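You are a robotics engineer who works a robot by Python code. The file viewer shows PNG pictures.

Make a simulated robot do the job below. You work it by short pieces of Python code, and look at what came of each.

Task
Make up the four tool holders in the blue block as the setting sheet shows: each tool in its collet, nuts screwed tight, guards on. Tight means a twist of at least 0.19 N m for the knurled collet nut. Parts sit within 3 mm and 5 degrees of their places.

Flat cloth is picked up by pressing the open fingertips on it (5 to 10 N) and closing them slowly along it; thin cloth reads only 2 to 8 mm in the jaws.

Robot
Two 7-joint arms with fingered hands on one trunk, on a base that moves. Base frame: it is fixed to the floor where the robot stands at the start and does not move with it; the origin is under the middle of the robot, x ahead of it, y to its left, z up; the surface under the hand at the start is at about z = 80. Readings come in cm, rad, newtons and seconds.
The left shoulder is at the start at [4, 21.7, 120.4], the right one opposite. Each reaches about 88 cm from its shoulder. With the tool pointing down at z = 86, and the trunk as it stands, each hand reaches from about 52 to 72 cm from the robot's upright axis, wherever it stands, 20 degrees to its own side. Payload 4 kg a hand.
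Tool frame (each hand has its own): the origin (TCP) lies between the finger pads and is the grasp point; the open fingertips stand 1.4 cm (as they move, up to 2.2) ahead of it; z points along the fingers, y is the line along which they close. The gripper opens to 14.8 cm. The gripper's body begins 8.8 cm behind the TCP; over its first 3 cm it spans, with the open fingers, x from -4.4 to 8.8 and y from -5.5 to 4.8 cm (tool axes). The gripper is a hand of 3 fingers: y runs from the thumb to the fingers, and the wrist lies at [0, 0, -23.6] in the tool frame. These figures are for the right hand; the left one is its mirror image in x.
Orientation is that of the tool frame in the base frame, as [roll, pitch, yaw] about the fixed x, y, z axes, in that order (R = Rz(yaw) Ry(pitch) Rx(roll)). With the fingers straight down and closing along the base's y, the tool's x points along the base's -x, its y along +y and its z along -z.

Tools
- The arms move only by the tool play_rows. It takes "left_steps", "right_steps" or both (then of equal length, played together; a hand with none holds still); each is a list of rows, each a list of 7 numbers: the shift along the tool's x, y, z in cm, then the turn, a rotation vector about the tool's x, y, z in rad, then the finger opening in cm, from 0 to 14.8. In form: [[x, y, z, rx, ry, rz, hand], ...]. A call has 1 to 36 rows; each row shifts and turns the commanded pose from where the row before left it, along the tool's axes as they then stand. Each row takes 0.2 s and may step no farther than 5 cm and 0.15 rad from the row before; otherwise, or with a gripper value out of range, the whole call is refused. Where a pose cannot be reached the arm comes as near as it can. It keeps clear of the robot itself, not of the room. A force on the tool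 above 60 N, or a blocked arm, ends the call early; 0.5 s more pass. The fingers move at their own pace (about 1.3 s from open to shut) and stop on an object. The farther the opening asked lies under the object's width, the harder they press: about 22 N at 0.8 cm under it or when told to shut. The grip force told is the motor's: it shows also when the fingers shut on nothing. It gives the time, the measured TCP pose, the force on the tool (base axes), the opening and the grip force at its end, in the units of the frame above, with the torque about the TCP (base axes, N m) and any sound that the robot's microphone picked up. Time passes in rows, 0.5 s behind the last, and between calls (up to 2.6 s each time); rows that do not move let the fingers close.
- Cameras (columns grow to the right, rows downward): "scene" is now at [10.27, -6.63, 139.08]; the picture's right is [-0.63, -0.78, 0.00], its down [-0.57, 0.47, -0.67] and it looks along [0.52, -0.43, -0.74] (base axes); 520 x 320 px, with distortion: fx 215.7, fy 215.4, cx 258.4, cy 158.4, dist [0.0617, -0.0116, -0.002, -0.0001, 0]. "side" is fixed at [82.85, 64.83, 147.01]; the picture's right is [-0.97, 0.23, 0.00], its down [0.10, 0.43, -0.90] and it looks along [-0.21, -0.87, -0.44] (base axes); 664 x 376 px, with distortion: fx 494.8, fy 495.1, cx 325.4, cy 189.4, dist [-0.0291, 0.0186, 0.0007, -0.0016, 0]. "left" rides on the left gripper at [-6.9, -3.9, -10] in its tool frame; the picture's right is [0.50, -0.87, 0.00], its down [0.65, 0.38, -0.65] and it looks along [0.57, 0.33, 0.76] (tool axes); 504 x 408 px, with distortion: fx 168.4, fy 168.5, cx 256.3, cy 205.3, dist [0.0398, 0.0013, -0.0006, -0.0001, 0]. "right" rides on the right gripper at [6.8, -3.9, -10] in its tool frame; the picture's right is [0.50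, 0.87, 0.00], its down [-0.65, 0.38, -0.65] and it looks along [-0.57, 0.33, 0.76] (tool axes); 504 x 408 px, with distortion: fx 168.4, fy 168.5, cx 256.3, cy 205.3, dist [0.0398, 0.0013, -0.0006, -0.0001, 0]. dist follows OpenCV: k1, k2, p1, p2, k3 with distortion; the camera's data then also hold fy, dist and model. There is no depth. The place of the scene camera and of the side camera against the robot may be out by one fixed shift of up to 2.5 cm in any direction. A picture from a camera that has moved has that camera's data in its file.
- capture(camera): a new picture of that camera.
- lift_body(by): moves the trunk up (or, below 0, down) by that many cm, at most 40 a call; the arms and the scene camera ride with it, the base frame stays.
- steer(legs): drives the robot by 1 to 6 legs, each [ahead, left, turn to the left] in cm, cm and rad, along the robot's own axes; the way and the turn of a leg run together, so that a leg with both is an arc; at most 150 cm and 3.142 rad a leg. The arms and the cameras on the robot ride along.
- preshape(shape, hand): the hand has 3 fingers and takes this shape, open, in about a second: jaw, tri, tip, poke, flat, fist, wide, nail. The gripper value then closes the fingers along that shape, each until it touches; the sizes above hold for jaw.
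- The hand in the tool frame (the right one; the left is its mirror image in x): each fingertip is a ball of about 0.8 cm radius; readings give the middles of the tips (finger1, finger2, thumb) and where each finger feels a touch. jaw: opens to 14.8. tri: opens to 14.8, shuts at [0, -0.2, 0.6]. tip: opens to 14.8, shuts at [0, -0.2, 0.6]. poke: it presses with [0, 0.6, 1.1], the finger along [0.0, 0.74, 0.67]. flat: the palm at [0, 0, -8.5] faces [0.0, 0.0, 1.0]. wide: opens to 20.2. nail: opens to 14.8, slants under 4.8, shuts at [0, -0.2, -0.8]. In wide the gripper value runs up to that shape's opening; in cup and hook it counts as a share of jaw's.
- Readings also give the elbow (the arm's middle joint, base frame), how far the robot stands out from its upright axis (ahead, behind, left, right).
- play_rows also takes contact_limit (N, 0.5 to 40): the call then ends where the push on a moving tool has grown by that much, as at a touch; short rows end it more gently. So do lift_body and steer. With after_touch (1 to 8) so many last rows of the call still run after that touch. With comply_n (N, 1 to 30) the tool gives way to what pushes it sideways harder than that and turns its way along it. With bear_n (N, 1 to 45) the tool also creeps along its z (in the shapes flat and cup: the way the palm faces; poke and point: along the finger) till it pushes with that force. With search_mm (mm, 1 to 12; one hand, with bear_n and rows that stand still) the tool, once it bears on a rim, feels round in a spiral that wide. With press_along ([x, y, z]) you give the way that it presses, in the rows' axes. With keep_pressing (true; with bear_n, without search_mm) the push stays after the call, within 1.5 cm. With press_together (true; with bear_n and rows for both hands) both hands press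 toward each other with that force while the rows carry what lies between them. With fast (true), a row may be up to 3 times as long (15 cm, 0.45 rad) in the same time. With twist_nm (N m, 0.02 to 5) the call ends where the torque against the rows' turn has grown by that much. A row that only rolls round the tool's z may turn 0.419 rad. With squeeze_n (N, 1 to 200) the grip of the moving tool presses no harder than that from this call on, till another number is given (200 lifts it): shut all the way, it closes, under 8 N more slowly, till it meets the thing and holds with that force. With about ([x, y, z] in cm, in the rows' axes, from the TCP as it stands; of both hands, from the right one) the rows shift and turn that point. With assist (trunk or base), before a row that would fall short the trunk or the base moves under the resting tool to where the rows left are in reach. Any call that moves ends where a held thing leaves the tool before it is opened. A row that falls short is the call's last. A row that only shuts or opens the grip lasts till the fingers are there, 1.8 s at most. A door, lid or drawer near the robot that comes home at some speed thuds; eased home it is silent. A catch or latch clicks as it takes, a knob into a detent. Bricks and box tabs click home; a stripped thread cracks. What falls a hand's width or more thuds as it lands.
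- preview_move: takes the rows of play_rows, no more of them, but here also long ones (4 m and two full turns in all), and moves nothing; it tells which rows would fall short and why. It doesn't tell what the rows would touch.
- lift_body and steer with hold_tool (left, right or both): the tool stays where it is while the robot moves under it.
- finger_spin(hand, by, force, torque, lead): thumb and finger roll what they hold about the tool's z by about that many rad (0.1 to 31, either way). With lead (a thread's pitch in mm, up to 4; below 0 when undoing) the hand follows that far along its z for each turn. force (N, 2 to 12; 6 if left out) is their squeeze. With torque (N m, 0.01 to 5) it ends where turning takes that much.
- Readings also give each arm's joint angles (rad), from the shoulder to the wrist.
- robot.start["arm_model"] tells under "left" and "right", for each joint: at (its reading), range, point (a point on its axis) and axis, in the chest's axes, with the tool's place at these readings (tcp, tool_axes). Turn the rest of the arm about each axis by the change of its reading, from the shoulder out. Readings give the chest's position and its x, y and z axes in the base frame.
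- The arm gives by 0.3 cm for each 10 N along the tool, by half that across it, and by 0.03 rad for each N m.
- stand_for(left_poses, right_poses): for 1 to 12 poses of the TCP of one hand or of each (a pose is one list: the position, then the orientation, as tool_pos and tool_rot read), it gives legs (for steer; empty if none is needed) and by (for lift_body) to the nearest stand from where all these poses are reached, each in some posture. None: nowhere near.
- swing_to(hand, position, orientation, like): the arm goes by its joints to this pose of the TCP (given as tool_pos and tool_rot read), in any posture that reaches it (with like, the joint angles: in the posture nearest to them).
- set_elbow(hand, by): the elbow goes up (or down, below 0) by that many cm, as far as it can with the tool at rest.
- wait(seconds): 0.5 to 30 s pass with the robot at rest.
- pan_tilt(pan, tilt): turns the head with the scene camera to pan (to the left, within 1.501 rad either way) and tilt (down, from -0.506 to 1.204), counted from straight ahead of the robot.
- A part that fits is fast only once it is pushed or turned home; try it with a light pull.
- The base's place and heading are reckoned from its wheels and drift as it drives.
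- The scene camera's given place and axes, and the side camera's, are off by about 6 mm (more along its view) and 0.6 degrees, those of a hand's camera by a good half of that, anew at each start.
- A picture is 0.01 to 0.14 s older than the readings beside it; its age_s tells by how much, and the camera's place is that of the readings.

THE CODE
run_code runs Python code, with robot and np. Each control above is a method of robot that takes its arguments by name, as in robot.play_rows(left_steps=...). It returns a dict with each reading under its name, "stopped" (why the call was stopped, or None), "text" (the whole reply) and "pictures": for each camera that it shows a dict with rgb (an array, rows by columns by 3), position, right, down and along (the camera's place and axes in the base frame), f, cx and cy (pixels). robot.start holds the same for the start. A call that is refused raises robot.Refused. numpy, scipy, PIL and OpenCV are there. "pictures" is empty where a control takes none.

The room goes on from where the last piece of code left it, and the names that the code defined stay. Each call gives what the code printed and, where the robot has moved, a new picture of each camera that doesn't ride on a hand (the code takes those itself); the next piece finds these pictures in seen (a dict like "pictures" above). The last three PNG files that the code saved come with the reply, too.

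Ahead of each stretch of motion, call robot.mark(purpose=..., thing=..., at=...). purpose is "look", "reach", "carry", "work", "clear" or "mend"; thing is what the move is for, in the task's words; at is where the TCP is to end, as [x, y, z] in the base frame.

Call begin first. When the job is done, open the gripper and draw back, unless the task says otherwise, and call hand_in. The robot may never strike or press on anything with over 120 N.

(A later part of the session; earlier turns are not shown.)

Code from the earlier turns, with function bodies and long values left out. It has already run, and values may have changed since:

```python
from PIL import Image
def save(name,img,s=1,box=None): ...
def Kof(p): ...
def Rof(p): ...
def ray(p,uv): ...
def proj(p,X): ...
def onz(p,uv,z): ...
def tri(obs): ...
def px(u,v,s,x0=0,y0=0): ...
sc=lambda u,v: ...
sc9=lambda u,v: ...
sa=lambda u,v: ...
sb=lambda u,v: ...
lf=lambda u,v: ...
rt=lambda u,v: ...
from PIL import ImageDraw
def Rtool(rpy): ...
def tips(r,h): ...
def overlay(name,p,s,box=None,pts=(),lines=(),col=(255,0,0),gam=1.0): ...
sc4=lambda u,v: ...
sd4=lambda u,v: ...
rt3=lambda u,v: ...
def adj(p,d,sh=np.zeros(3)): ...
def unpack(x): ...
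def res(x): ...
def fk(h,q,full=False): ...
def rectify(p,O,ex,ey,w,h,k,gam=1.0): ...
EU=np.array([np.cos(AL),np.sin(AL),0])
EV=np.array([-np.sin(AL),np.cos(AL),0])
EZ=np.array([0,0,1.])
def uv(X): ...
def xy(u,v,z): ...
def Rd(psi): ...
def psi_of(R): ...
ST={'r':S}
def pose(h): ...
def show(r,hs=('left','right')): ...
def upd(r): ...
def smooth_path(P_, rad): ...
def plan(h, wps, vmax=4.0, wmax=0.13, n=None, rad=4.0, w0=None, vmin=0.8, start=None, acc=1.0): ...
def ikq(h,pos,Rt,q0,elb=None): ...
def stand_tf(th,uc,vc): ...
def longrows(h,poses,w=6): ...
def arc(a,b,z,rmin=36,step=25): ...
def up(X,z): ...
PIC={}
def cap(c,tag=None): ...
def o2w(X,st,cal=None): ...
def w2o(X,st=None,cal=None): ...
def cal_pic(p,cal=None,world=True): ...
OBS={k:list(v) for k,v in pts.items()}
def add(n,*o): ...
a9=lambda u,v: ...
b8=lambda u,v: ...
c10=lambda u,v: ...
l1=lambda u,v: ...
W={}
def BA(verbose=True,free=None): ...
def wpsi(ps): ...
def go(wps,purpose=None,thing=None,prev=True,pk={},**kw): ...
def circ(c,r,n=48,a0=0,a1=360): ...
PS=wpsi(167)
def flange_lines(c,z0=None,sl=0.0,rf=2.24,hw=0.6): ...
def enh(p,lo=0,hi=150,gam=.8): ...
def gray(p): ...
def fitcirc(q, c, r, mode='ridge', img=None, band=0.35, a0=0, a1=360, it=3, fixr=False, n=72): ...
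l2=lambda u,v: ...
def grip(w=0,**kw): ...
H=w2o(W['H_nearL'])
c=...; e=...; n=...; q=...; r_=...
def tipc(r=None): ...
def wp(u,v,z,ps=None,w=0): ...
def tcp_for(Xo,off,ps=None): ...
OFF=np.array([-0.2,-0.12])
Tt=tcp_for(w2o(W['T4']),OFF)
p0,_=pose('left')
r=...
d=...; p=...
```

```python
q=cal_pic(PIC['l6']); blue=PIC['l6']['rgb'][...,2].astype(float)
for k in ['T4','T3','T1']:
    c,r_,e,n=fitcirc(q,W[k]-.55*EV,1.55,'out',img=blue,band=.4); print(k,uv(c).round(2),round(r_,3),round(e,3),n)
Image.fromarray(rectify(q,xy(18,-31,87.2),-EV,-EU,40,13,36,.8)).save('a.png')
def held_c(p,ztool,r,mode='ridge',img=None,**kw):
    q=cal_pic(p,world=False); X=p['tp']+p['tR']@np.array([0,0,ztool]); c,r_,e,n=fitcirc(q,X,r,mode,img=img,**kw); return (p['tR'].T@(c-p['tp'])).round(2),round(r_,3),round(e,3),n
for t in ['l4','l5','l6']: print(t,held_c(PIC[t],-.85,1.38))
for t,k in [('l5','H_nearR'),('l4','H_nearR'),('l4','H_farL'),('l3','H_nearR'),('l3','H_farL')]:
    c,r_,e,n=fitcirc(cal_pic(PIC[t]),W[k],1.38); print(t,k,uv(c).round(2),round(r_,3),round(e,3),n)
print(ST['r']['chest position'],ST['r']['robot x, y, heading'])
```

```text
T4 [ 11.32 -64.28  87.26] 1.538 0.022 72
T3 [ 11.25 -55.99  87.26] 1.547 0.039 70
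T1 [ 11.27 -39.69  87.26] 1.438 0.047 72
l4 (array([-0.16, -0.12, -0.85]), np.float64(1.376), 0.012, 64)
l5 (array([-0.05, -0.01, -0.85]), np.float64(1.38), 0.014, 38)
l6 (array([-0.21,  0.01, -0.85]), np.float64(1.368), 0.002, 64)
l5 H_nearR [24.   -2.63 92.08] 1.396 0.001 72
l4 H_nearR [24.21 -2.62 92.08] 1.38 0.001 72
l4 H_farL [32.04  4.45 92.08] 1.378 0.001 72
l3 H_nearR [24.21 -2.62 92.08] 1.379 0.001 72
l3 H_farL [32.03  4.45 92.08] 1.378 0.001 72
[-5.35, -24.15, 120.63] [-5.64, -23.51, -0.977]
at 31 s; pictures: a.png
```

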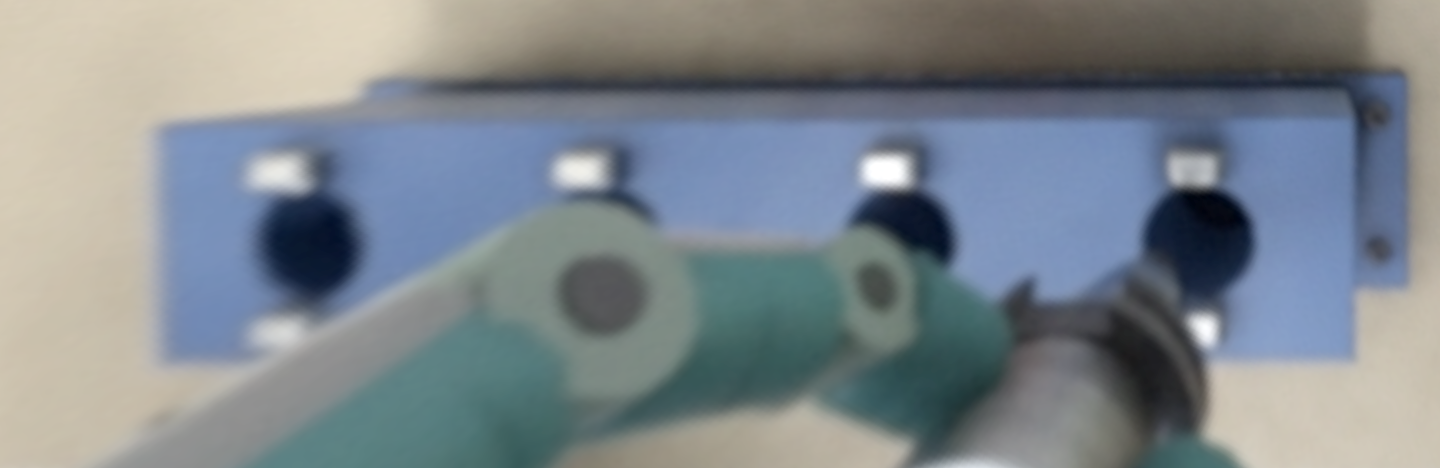

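```python
def addc(k,t,r,mode='ridge',img=None,sg=.3,c0=None,**kw):
    q=cal_pic(PIC[t]); c,r_,e,n=fitcirc(q,W[k] if c0 is None else c0,r,mode,img=img,**kw)
    OBS[k]=[o for o in OBS.get(k,[]) if o[0] is not PIC[t]]+[(PIC[t],proj(q,c)[0],sg)]; print(k,t,uv(c).round(2),round(r_,3),round(e,3),n); return c
for k in ['T4','T3','T1']: addc(k,'l6',1.55,'out',blue,c0=W[k]-.7*EV,band=.4)
for t,k in [('l5','H_nearR'),('l4','H_nearR'),('l4','H_farL'),('l4','H_nearL')]: addc(k,t,1.38)
l6=lambda u,v:(PIC['l6'],px(u,v,3.2))
d6=lambda u,v:(PIC['d6'],px(u,v,10,370,90))
add('blkFR',l6(974,449),a9(1247,1128),sc9(1132,916),d6(440,578))
add('blkBL',l6(346,657),a9(158,1237),sc9(243,1108),d6(398,1048))
add('blkFL',l6(459,729),d6(661,1047),a9(222,1424))
add('blkBaseBR',l6(931,203),d6(190,752))
add('sheetBL',l6(372,489))
for k,uv_ in zip(['T4','T3','T2','T1'],[(356,626),(398,729),(449,846),(505,973)]): add(k,d6(*uv_))
BA(False)
for k in ['H_nearL','H_nearR','H_farL','H_farR','T1','T2','T3','T4','blkFR','blkBL','blkFL','blkBaseBR','sheetBL','blockcornerbottom']: print(k,uv(W[k]).round(2),w2o(W[k]).round(2),np.array([proj(cal_pic(o[0]),W[k])[0]-o[1] for o in OBS[k]]).round(1).tolist())
q=cal_pic(PIC['l6']); c,r_,e,n=fitcirc(q,W['T4'],1.55,'out',img=blue); print(w2o(c),r_)
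for t in ['l4','l6']: print(t,held_c(PIC[t],-.85,1.38))
```

```text
T4 l6 [ 11.33 -64.29  87.26] 1.538 0.02 72
T3 l6 [ 11.25 -55.99  87.26] 1.548 0.048 70
T1 l6 [ 11.26 -39.68  87.26] 1.447 0.054 72
H_nearR l5 [24.   -2.63 92.08] 1.396 0.001 72
H_nearR l4 [24.21 -2.62 92.08] 1.38 0.001 72
H_farL l4 [32.04  4.45 92.08] 1.378 0.001 72
H_nearL l4 [24.28  4.43 92.08] 1.376 0.01 61
{'sh': array([ 0.309,  0.181, -1.26 ]), 'scene': array([-0.321, -0.066, -0.239, -0.013,  0.   , -0.003]), 'side': array([ 0.397,  0.377,  0.176, -0.005, -0.002, -0.004]), 'left': array([-0.227, -0.15 , -0.214,  0.002, -0.008, -0.   ]), 'right': array([ 0.044,  0.1  , -0.202,  0.006,  0.004,  0.005]), 'st': {0: array([0., 0., 0.]), 1: array([-1.   , -0.237,  0.043])}}
H_nearL [24.2   4.64 91.89] [53.31 -8.96 91.89] [[-0.5, -0.5], [0.4, 0.1], [0.4, 0.0], [-0.1, 0.3], [0.2, -0.2], [0.1, 0.0], [-0.5, -0.3], [-0.1, 0.2]]
H_nearR [24.13 -2.54 91.9 ] [ 51.4  -15.88  91.9 ] [[-0.4, 0.3], [0.6, 0.1], [0.5, -0.0], [0.4, 0.5], [-0.0, -0.0], [0.2, 0.1], [-0.1, 0.0], [-0.0, -1.8], [-0.0, 0.0]]
H_farL [32.11  4.6  91.89] [ 60.95 -11.04  91.89] [[-0.4, -0.9], [0.4, 0.2], [-0.2, 0.5], [0.2, 0.2], [-0.4, -0.1], [0.1, -0.0]]
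H_farR [32.1  -2.62 91.89] [ 59.08 -18.    91.89] [[-0.1, -0.8], [0.0, 0.1], [0.4, 0.2], [0.1, 0.1], [0.1, -0.0]]
T1 [ 11.23 -38.58  86.67] [ 29.65 -47.37  86.67] [[-0.1, 0.1], [-0.2, -0.3], [0.1, -0.0], [-0.2, 0.2], [-0.5, 0.3]]
T2 [ 11.22 -47.06  86.67] [ 27.46 -55.56  86.67] [[-0.1, -0.1], [0.1, -0.6], [0.5, 0.3], [-0.1, 0.1], [-0.2, -0.0]]
T3 [ 11.22 -55.53  86.68] [ 25.26 -63.75  86.68] [[0.2, -0.2], [-0.1, 0.3], [0.1, 0.2], [-0.0, -0.3], [0.1, -0.0]]
T4 [ 11.21 -64.01  86.67] [ 23.07 -71.94  86.67] [[0.2, -0.2], [-0.3, 0.1], [-0.0, 0.0], [-0.1, 0.1], [0.0, -0.2]]
blkFR [  7.84 -68.46  86.53] [ 18.67 -75.37  86.53] [[-0.1, -0.0], [0.0, 0.1], [0.1, 0.1], [-0.2, -0.2]]
blkBL [ 14.62 -34.34  86.58] [ 34.01 -44.16  86.58] [[-0.0, 0.0], [0.4, -0.5], [-0.3, 0.2], [0.2, 0.2]]
blkFL [  7.75 -34.32  86.61] [ 27.38 -42.36  86.61] [[-0.1, 0.1], [-0.1, 0.1], [0.2, 0.0]]
blkBaseBR [ 15.26 -70.76  79.32] [ 25.24 -79.51  79.32] [[0.0, 0.0], [-0.1, 0.0]]
sheetBL [ 20.03 -38.34  79.67] [ 38.21 -49.41  79.67] [[-0.1, -0.0], [-0.1, 0.1], [0.5, -0.4], [0.2, -0.4], [-0.1, -0.0]]
blockcornerbottom [  7.03 -31.76  79.61] [ 27.34 -39.7   79.61] [[-0.2, 0.3], [0.7, -0.4], [-0.1, -0.7], [0.1, -0.0], [0.0, 0.1]]
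[ 23.063 -71.952  86.669] 1.5818319138815826
l4 (array([-0.23, -0.01, -0.85]), np.float64(1.375), 0.014, 64)
l6 (array([-0.28,  0.12, -0.85]), np.float64(1.366), 0.001, 64)
at 31 s; pictures: none, as the robot has not moved
```

```python
OFF=np.array([-0.25,-0.03])
Tt=tcp_for(w2o(W['T4']),OFF)
r=go([(Tt[0],Tt[1],98.5,PS,0),(Tt[0],Tt[1],92.2,PS,0)],'carry','tool holder',pk=dict(vmax=1.2,rad=.5,vmin=.5,acc=.4),contact_limit=6)
print(tipc())
p=cap('left','l7'); d=cap('side','d7')
q=cal_pic(p)
overlay('a.png',enh(q,0,200),10,(205,110,315,230))
overlay('b.png',cal_pic(d),14,(380,115,435,175),gam=.8)
T=W['T4']
Image.fromarray(np.hstack([rectify(enh(q,0,200),T+4*EU+4*EV+EZ*h_,-EV,-EU,8,8,80) for h_ in [.6,1.2]])).save('c.png')
```

```text
8 rows
t 34.3 stopped: None
left pos [22.91, -71.72, 92.39] psi 164.8 tilt [0.19 0.04] F [1.2, -4.1, -2.5] M [-0.15, -0.08, 0.01] w 2.73 g 22.0
   q [1.492, 0.044, -1.562, 1.166, -2.248, 1.873, -0.335] elbow [34.03, -46.09, 117.24] tips [[-1.89, 1.12, 0.63], [1.57, 0.91, 0.5], [0.0, -2.18, 0.51]]
   left_touch : [[-1.43, 0.73, 0.56], [1.09, 0.71, 0.51], [-0.05, -1.72, 0.62]]
   left joints allow a turn about the tool's z of : [2.793, -3.665]
(array([-0.229, -0.12 ]), np.float64(2.072817269582968), np.float64(0.5466666666666666))
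at 34 s; pictures: scene, side, a.png, b.png, c.png
```

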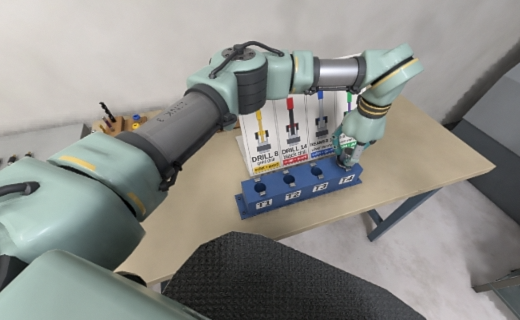

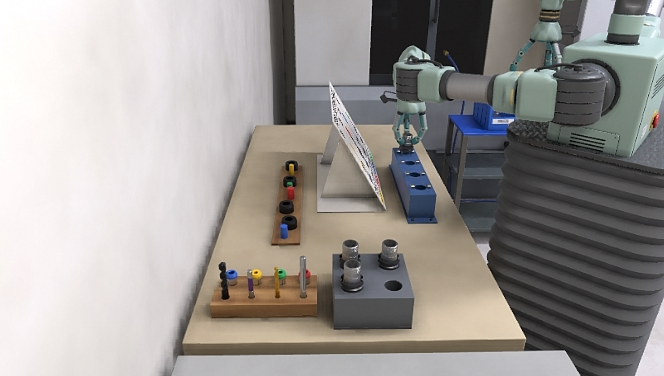

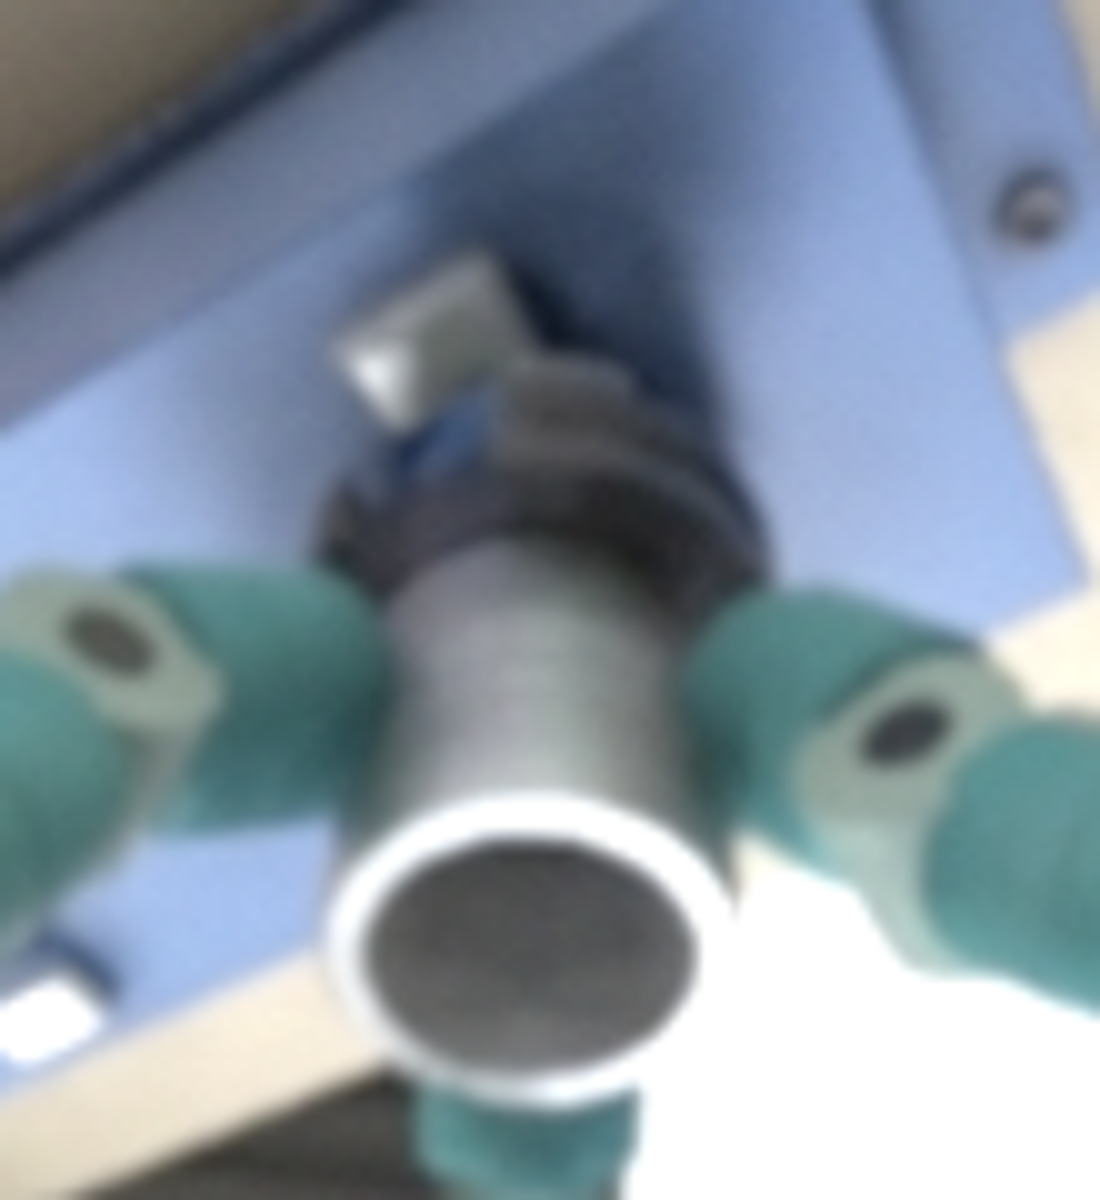

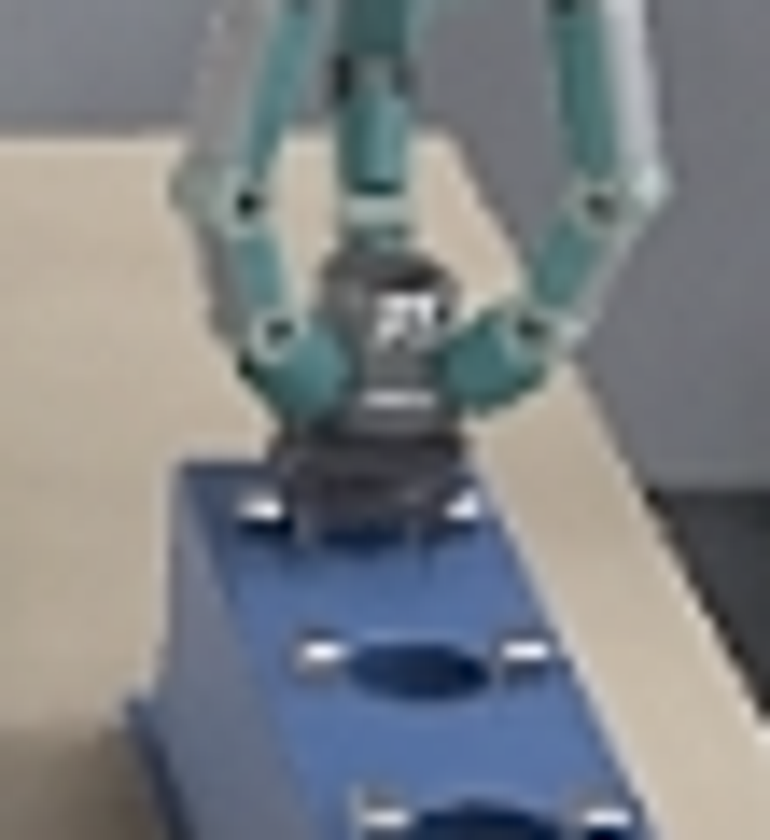

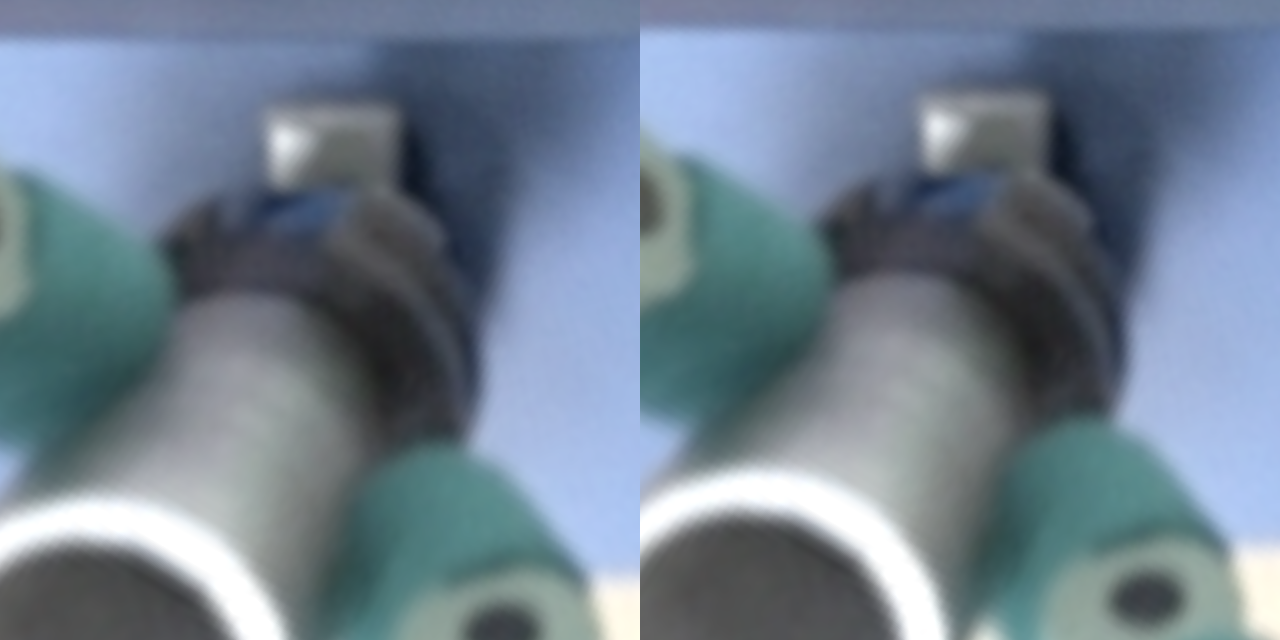

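```python
p0,_=pose('left'); EVo=w2o(EV)-w2o([0,0,0]); EUo=w2o(EU)-w2o([0,0,0])
a=p0-0.24*EVo
r=go([(a[0],a[1],92.1,PS,0),(a[0],a[1],90.6,PS,0)],'carry','tool holder',pk=dict(vmax=.25,rad=.1,vmin=.25),contact_limit=9)
print(tipc())
p=cap('left','l8'); d=cap('side','d8')
q=cal_pic(p)
overlay('a.png',enh(q,0,200),10,(205,110,315,230))
overlay('b.png',cal_pic(d),14,(380,115,435,175),gam=.8)
print(held_c(p,-.85,1.38))
```

```text
8 rows
t 36.2 stopped: stopped in row 7 (left hand): the force on the tool changed by as much as was asked; the commanded pose now lies on the row's line, as far along as the tool got
left pos [22.84, -71.98, 91.69] psi 164.4 tilt [ 0.09 -0.12] F [1.6, -1.4, -5.3] M [0.02, -0.01, -0.03] w 2.66 g 22.1
   q [1.482, 0.035, -1.567, 1.143, -2.244, 1.855, -0.346] elbow [33.75, -46.1, 116.98] tips [[-1.89, 1.12, 0.63], [1.57, 0.91, 0.5], [0.0, -2.18, 0.51]]
   left_touch : [[-1.55, 0.94, 0.57], [1.23, 0.66, 0.5], [-0.07, -1.67, 0.51]]
   left joints allow a turn about the tool's z of : [2.793, -3.665]
   stopped in row 7 (left hand) : the force on the tool changed by as much as was asked; the commanded pose now lies on the row's line, as far along as the tool got
(array([-0.229, -0.12 ]), np.float64(2.072817269582968), np.float64(0.5466666666666666))
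(array([-0.19,  0.08, -0.85]), np.float64(1.374), 0.018, 64)
at 36 s; pictures: scene, side, a.png, b.png
```

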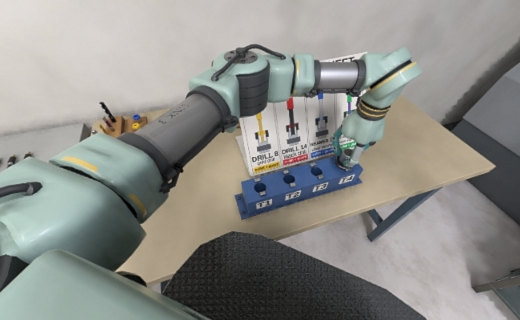

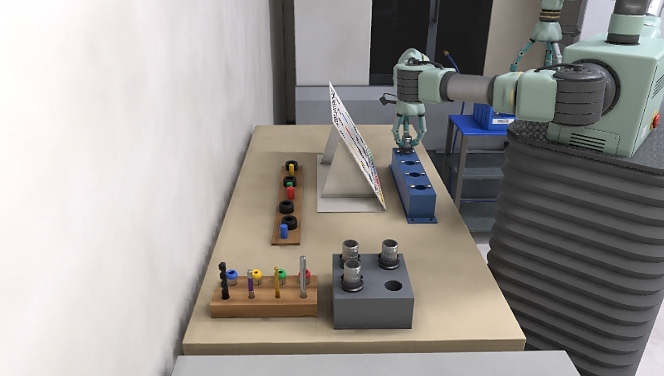

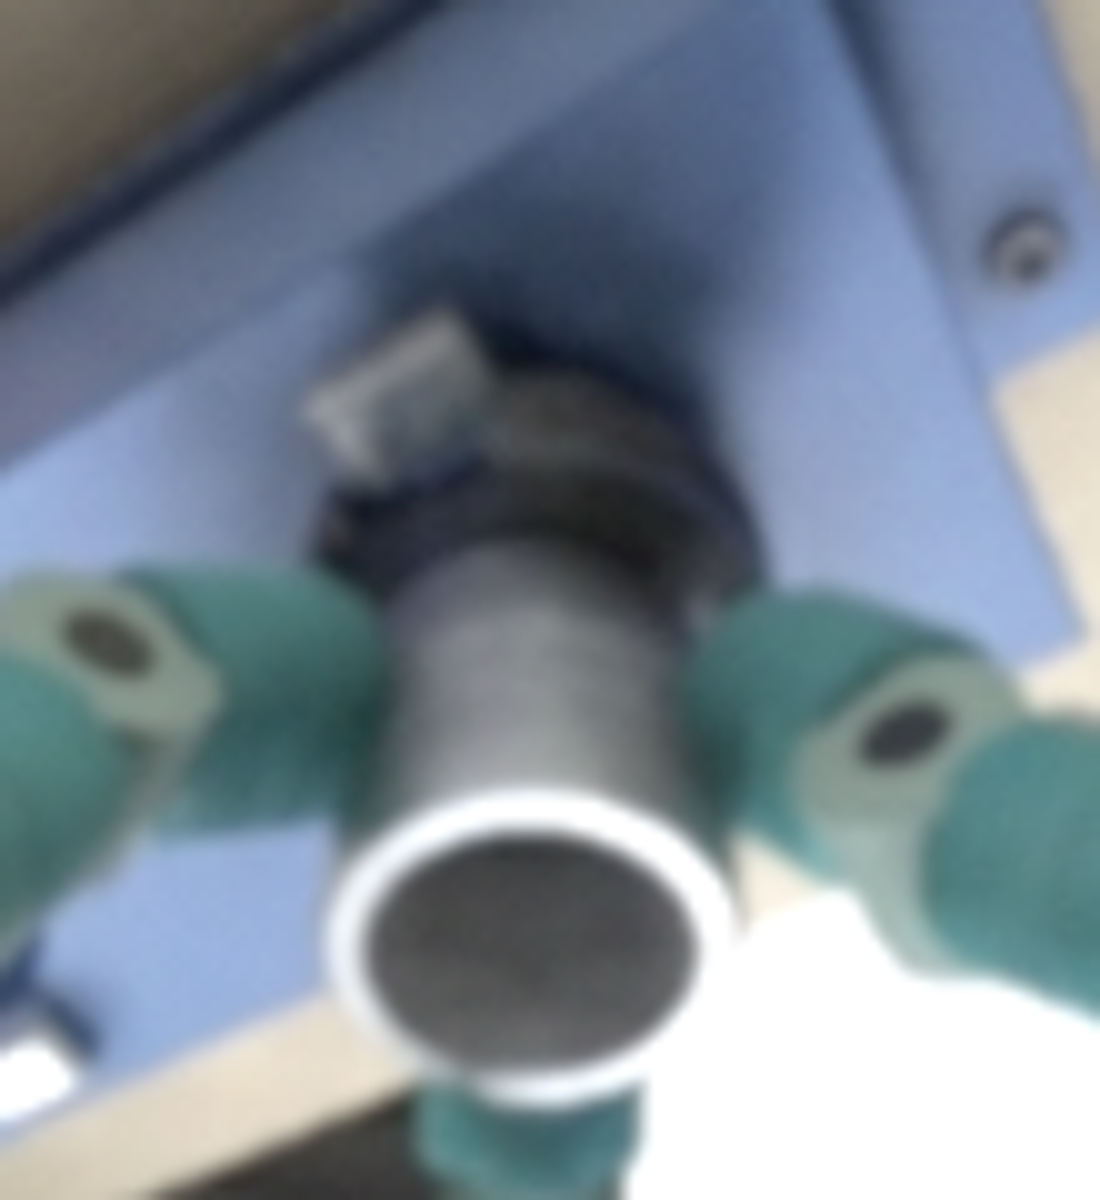

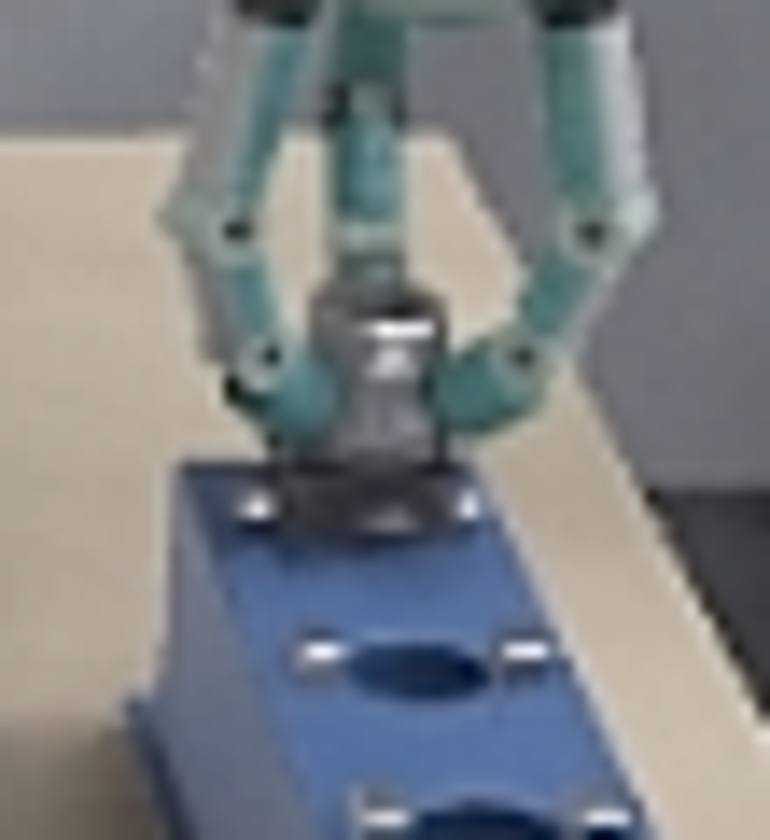

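```python
def rect_img(p,C,half,k,lo=0,hi=160,gam=.8,grid=True):
    q=enh(cal_pic(p),lo,hi,gam); a=Image.fromarray(rectify(q,C+half*EU+half*EV,-EV,-EU,2*half,2*half,k)); d=ImageDraw.Draw(a)
    if grid:
        for g in np.arange(-int(half),int(half)+1):
            x=(half+g)*k; d.line([x,0,x,12],fill=(255,0,0)); d.line([0,x,12,x],fill=(255,0,0))
        d.line([half*k,0,half*k,2*half*k],fill=(255,255,0))
    return np.array(a)
def axis_w(p,off): return o2w(p['tp']+p['tR']@np.array([off[0],off[1],0]),p['stand'])
ims=[]
for t in ['l6','l7','l8']:
    p=PIC[t]; A=axis_w(p,[-.24,.05]); print(uv(A))
    ims.append(np.vstack([rect_img(p,A-EZ*dz+1.2*EU,2.4,100,0,140) for dz in [4.33,2.75]]))
Image.fromarray(np.hstack(ims)).save('a.png')
```

```text
[ 11.281 -63.492  99.671]
[ 11.237 -63.791  92.391]
[ 11.237 -64.062  91.69 ]
at 36 s; pictures: a.png
```

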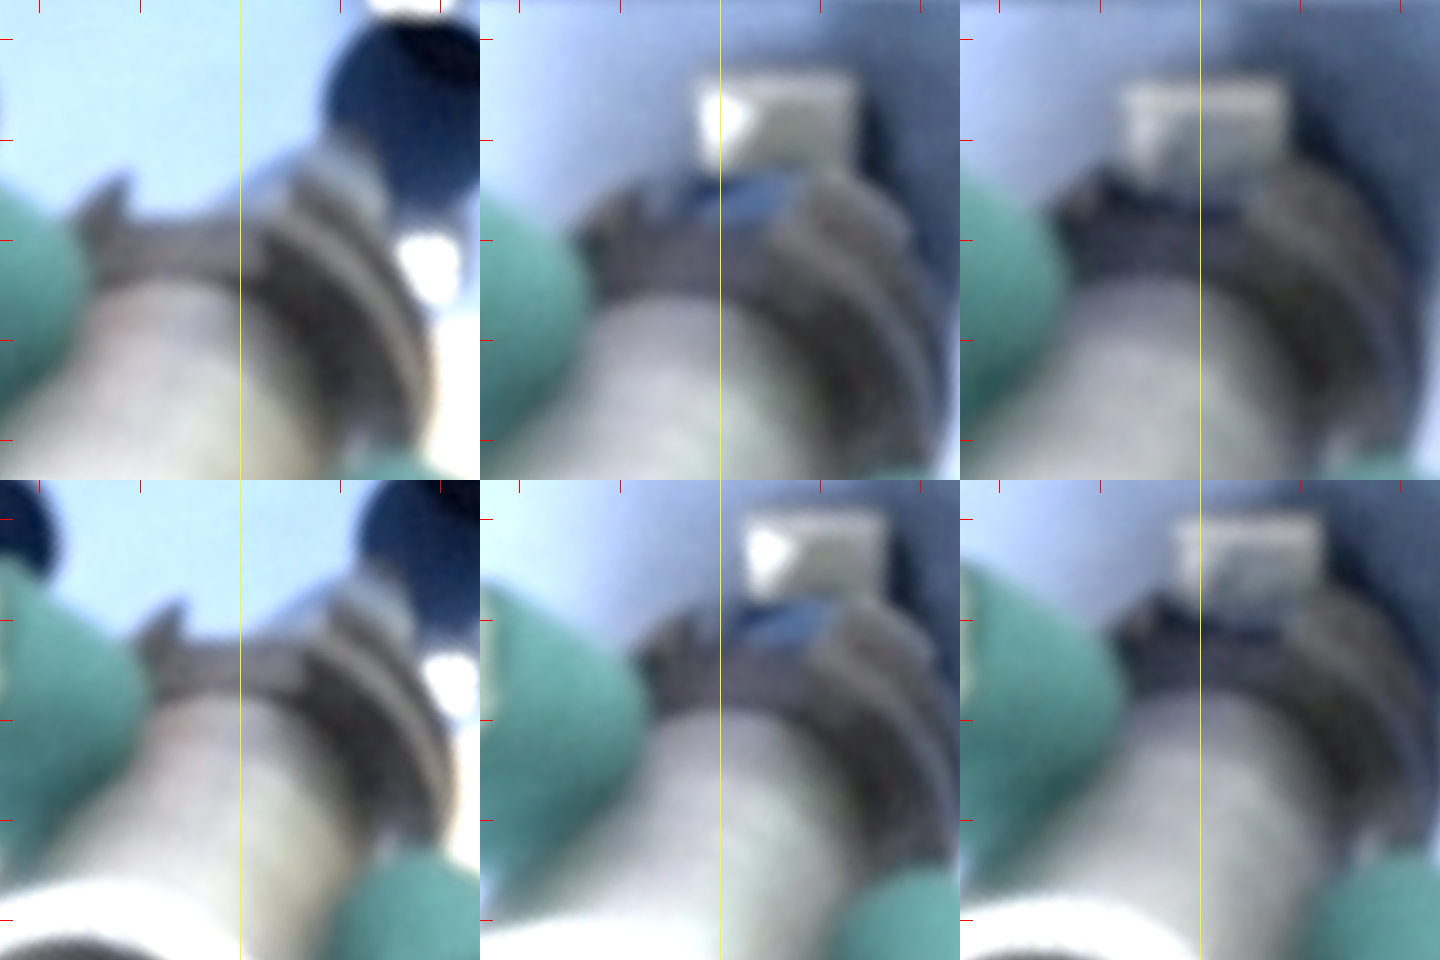

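```python
robot.mark(purpose='work',thing='tool holder',at=[22.84,-71.98,91.1])
r=upd(robot.play_rows(left_steps=[[0,0,0,0,0,0,0]]*6,bear_n=7)); show(r,('left',)); print(r['text'][:300])
p=cap('left','l9'); d=cap('side','d9')
overlay('a.png',enh(cal_pic(p),0,200),10,(205,110,315,230))
overlay('b.png',cal_pic(d),14,(380,115,435,175),gam=.8)
```

```text
t 38.1 stopped: None
left pos [22.89, -72.07, 91.19] psi 164.4 tilt [ 0.13 -0.19] F [1.0, -2.4, 2.7] M [0.02, -0.01, -0.01] w 2.66 g 22.3
   q [1.473, 0.031, -1.571, 1.134, -2.248, 1.845, -0.346] elbow [33.51, -45.92, 116.62] tips [[-1.89, 1.12, 0.63], [1.57, 0.91, 0.5], [0.0, -2.18, 0.51]]
   left_mean force : [0.9, -2.36, 0.67]
   left_touch : [[-1.52, 0.92, 0.62], [1.13, 0.68, 0.56], [0.0, -1.68, 0.54]]
   right_mean force : [0.03, 0.09, -0.1]
   left joints allow a turn about the tool's z of : [2.793, -3.665]
clock: 38.1
left_tool_pos: [22.89, -72.07, 91.19]
left_tool_rot: [-3.139, 0.003, 2.87]
left_ft_force: [1.0, -2.4, 2.7]
left_mean force: [0.9, -2.36, 0.67]
left_torque: [0.02, -0.01, -0.01]
left_width: 2.66
left_grasp_force: 22.3
left_shape: jaw
left_fingertips: [[-1.89, 1.12, 0.63], [1.57, 0.91, 0.5
at 38 s; pictures: scene, side, a.png, b.png
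```

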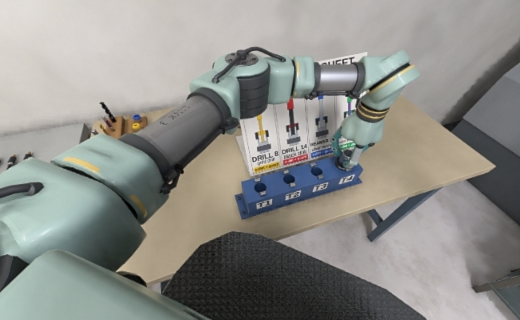

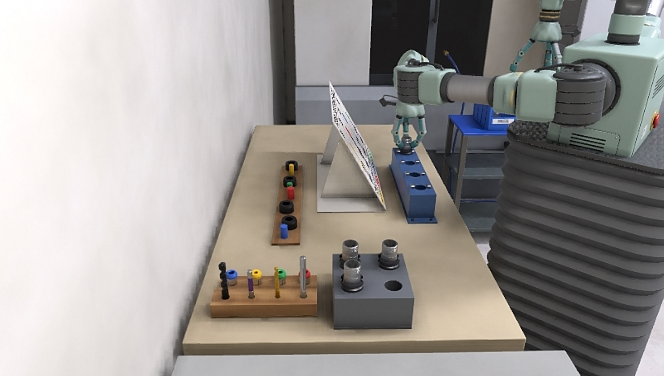

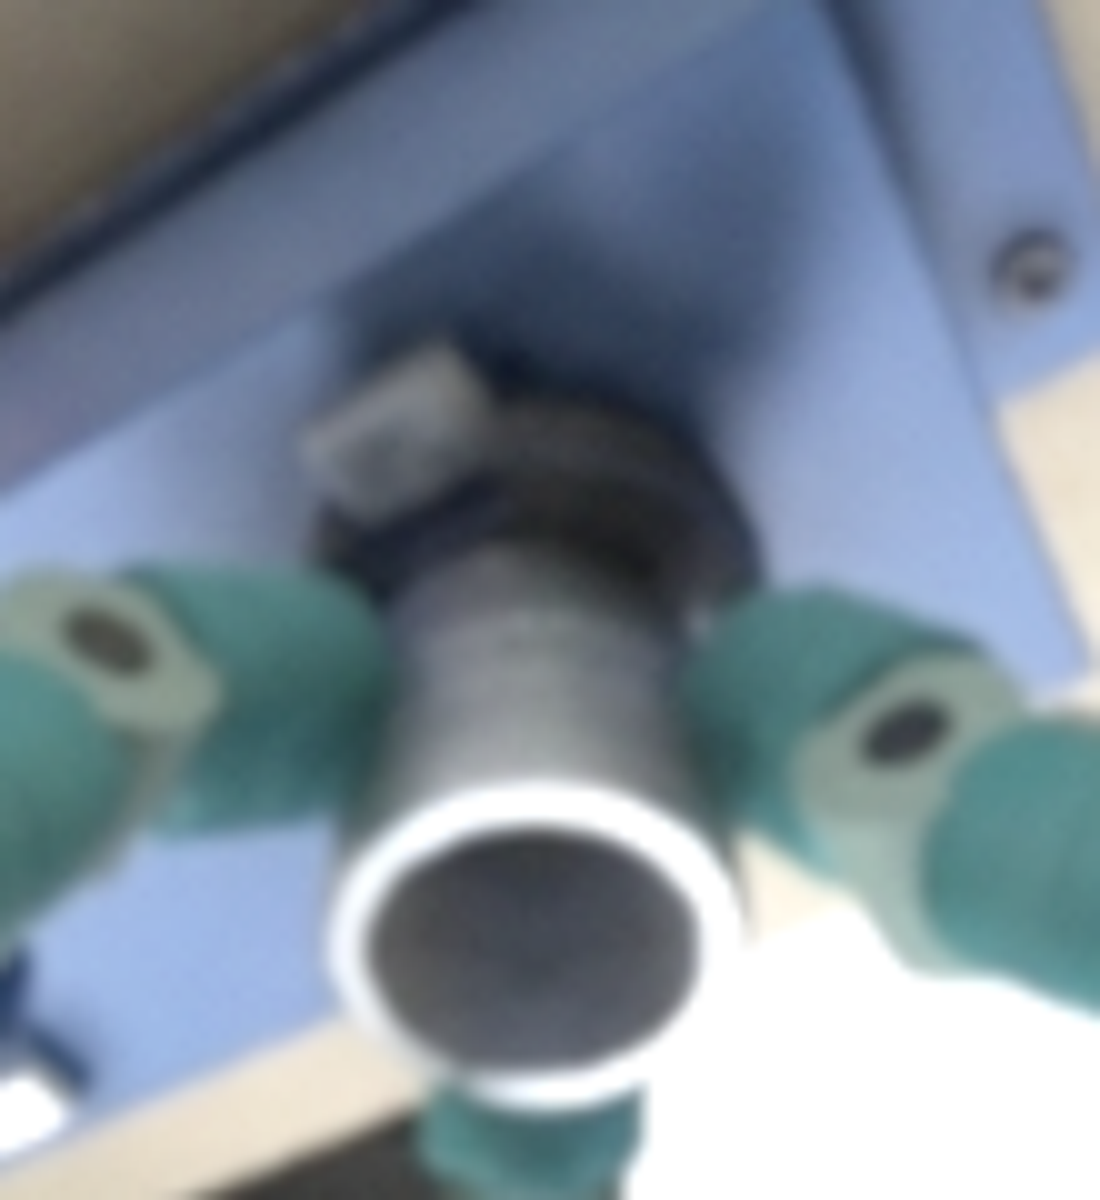

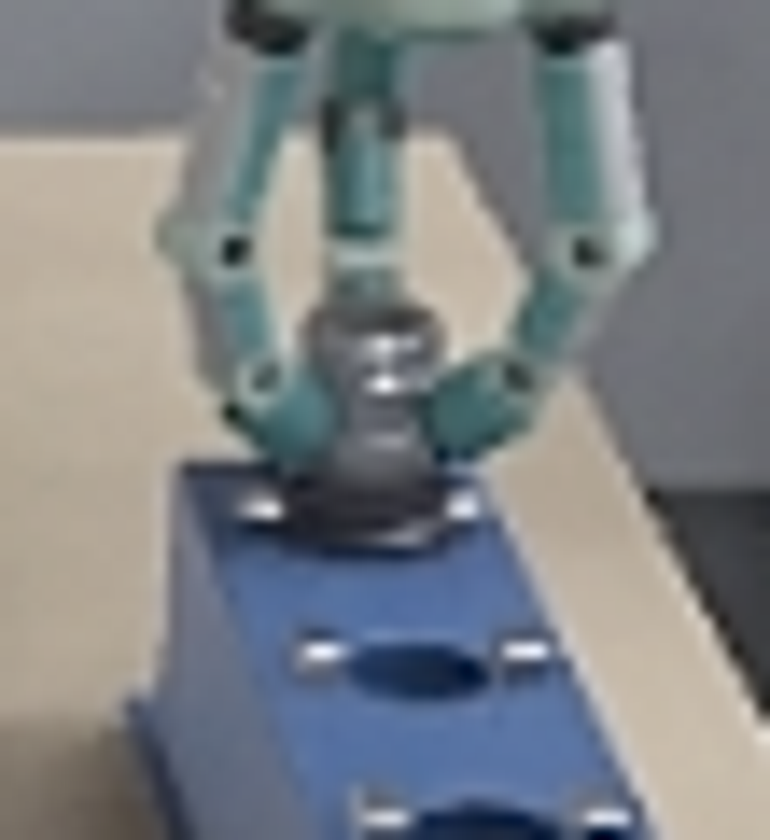

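```python
robot.mark(purpose='work',thing='tool holder',at=[22.89,-72.07,91.1])
r=upd(robot.play_rows(left_steps=[[0,0,0,0,0,0,0]]*5,bear_n=13)); show(r,('left',))
p=cap('left','l10'); d=cap('side','d10'); print(held_c(p,-.72,1.38),held_c(PIC['l9'],-.72,1.38),held_c(PIC['l4'],-.72,1.38))
overlay('a.png',enh(cal_pic(p),0,200),10,(205,110,315,230))
```

```text
t 39.7 stopped: None
left pos [22.88, -72.08, 91.15] psi 164.4 tilt [ 0.13 -0.19] F [2.2, -1.7, 9.1] M [0.01, 0.0, -0.01] w 2.71 g 22.2
   q [1.471, 0.031, -1.571, 1.131, -2.248, 1.841, -0.346] elbow [33.51, -45.92, 116.62] tips [[-1.89, 1.12, 0.63], [1.57, 0.91, 0.5], [0.0, -2.18, 0.51]]
   left_mean force : [1.42, -1.71, 7.02]
   left_touch : [[-1.51, 0.87, 0.62], [1.23, 0.73, 0.54], [-0.15, -1.6, 0.42]]
   right_mean force : [0.26, -0.06, -0.21]
   left joints allow a turn about the tool's z of : [2.793, -3.665]
(array([-0.03,  0.21, -0.72]), np.float64(1.417), 0.003, 64) (array([-0.04,  0.19, -0.72]), np.float64(1.415), 0.002, 66) (array([-0.13,  0.04, -0.72]), np.float64(1.394), 0.016, 64)
at 40 s; pictures: scene, side, a.png
```

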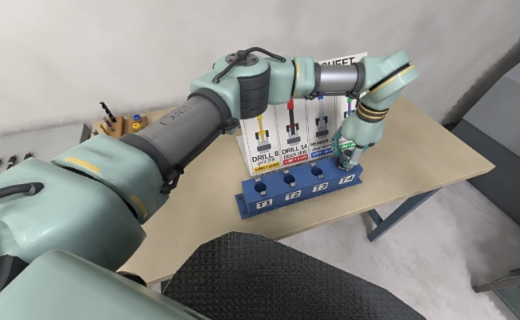

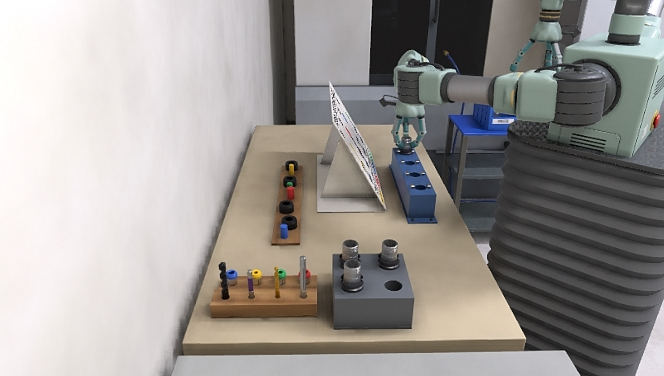

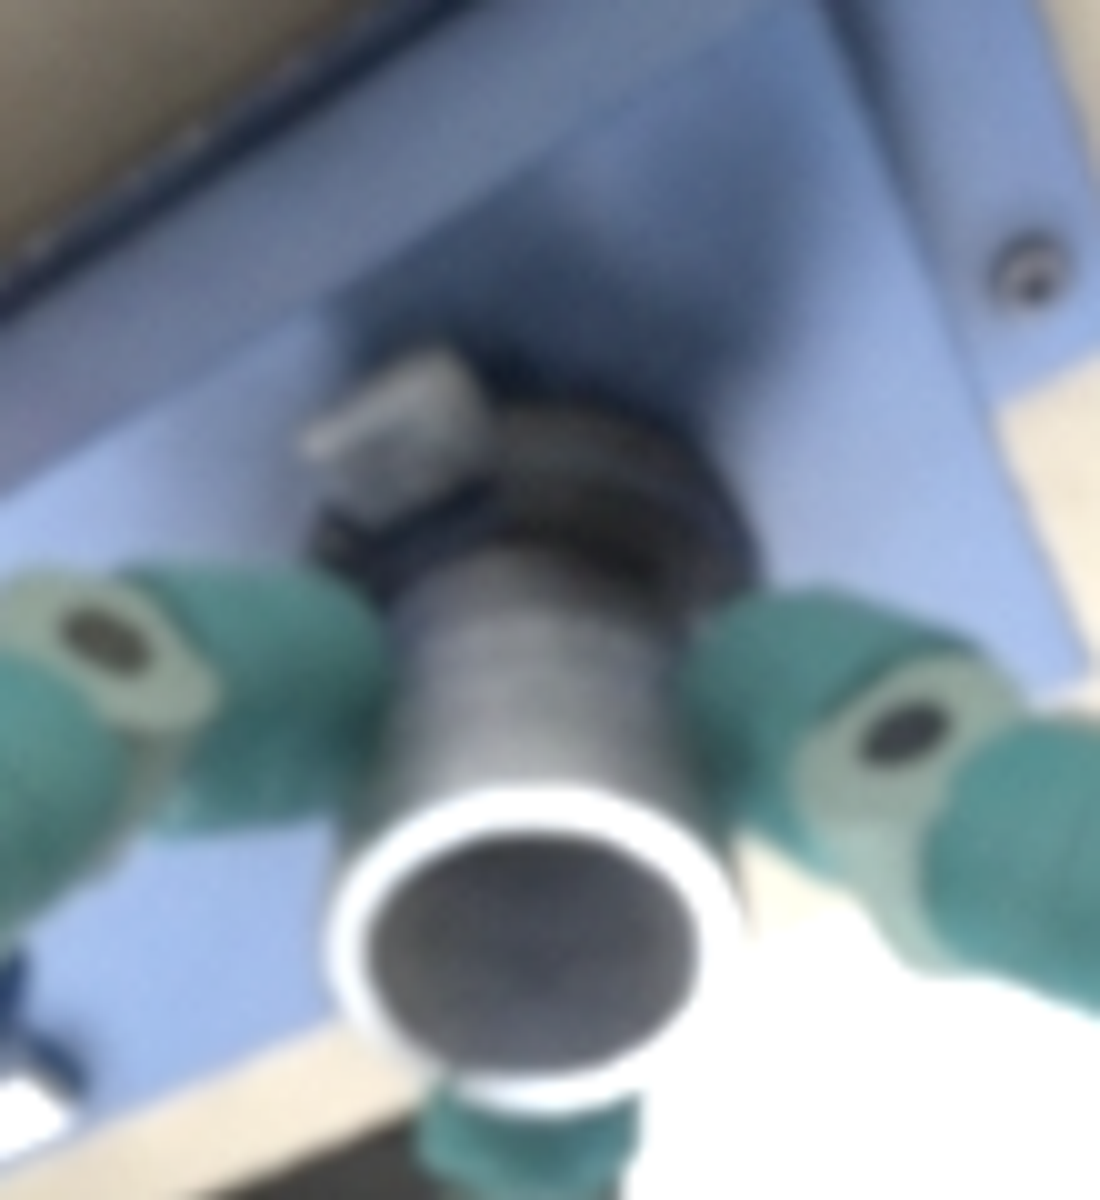

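```python
REL={'T4':(pose('left')[0].copy(),1)}
def release_go(wopen,wps,thing,nthing,zup=None,pk={},hold=2,**kw):
    # open, draw straight up, flow on to the next place
    p0,R0=pose('left'); ps0=psi_of(R0); ps0+=360*np.round((wps[0][3]-ps0)/360)
    robot.mark(purpose='clear',thing=thing,at=[float(round(a,2)) for a in p0])
    r=upd(robot.play_rows(left_steps=[[0,0,0,0,0,0,wopen]])); 
    p0,R0=pose('left'); print('opened',p0,r['left_width'],r['left_ft_force'])
    return go([(p0[0],p0[1],zup,ps0,wopen)]+wps,'reach',nthing,pk=dict(dict(w0=wopen),**pk),**kw)
H=w2o(W['H_nearR'])
r=release_go(4.3,[wp(16,-40,99,w=4.3),(H[0],H[1],99.5,PS,4.3),(H[0],H[1],96.5,PS,4.3)],'tool holder','tool holder',zup=98.5,pk=dict(vmax=4.2,rad=[3,8,3]))
p=cap('left','l11'); d=cap('side','d11'); s=cap('scene','s11')
q=cal_pic(p); c,r_,e,n=fitcirc(q,W['H_nearR'],1.38); print(w2o(c),r_,e,n)
overlay('a.png',enh(q,0,200),6,(150,30,360,220))
overlay('b.png',cal_pic(d),14,(380,115,435,175),gam=.8)
Image.fromarray(np.hstack([rect_img(p,c-EZ*dz,3.2,110,10,150) for dz in [3.4,5]])).save('c.png')
```

```text
opened [ 22.89 -72.03  91.2 ] 4.21 [0.5, 0.2, 0.4]
21 rows
t 47.3 stopped: None
left pos [51.16, -15.84, 95.72] psi 164.6 tilt [ 0.13 -0.19] F [0.1, -0.2, -0.1] M [0.0, -0.02, -0.02] w 4.23 g 0.1
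   q [1.618, 1.819, -1.634, 2.166, -2.199, 1.892, -1.126] elbow [41.04, 10.65, 119.49] tips [[-2.5, 1.37, 0.62], [2.62, 1.43, 0.53], [-0.07, -2.99, 0.57]]
   left joints allow a turn about the tool's z of : [1.92, -4.712]
[ 51.471 -15.813  91.898] 1.4088217601002826 0.0037757179139947606 58
at 47 s; pictures: scene, side, a.png, b.png, c.png
```

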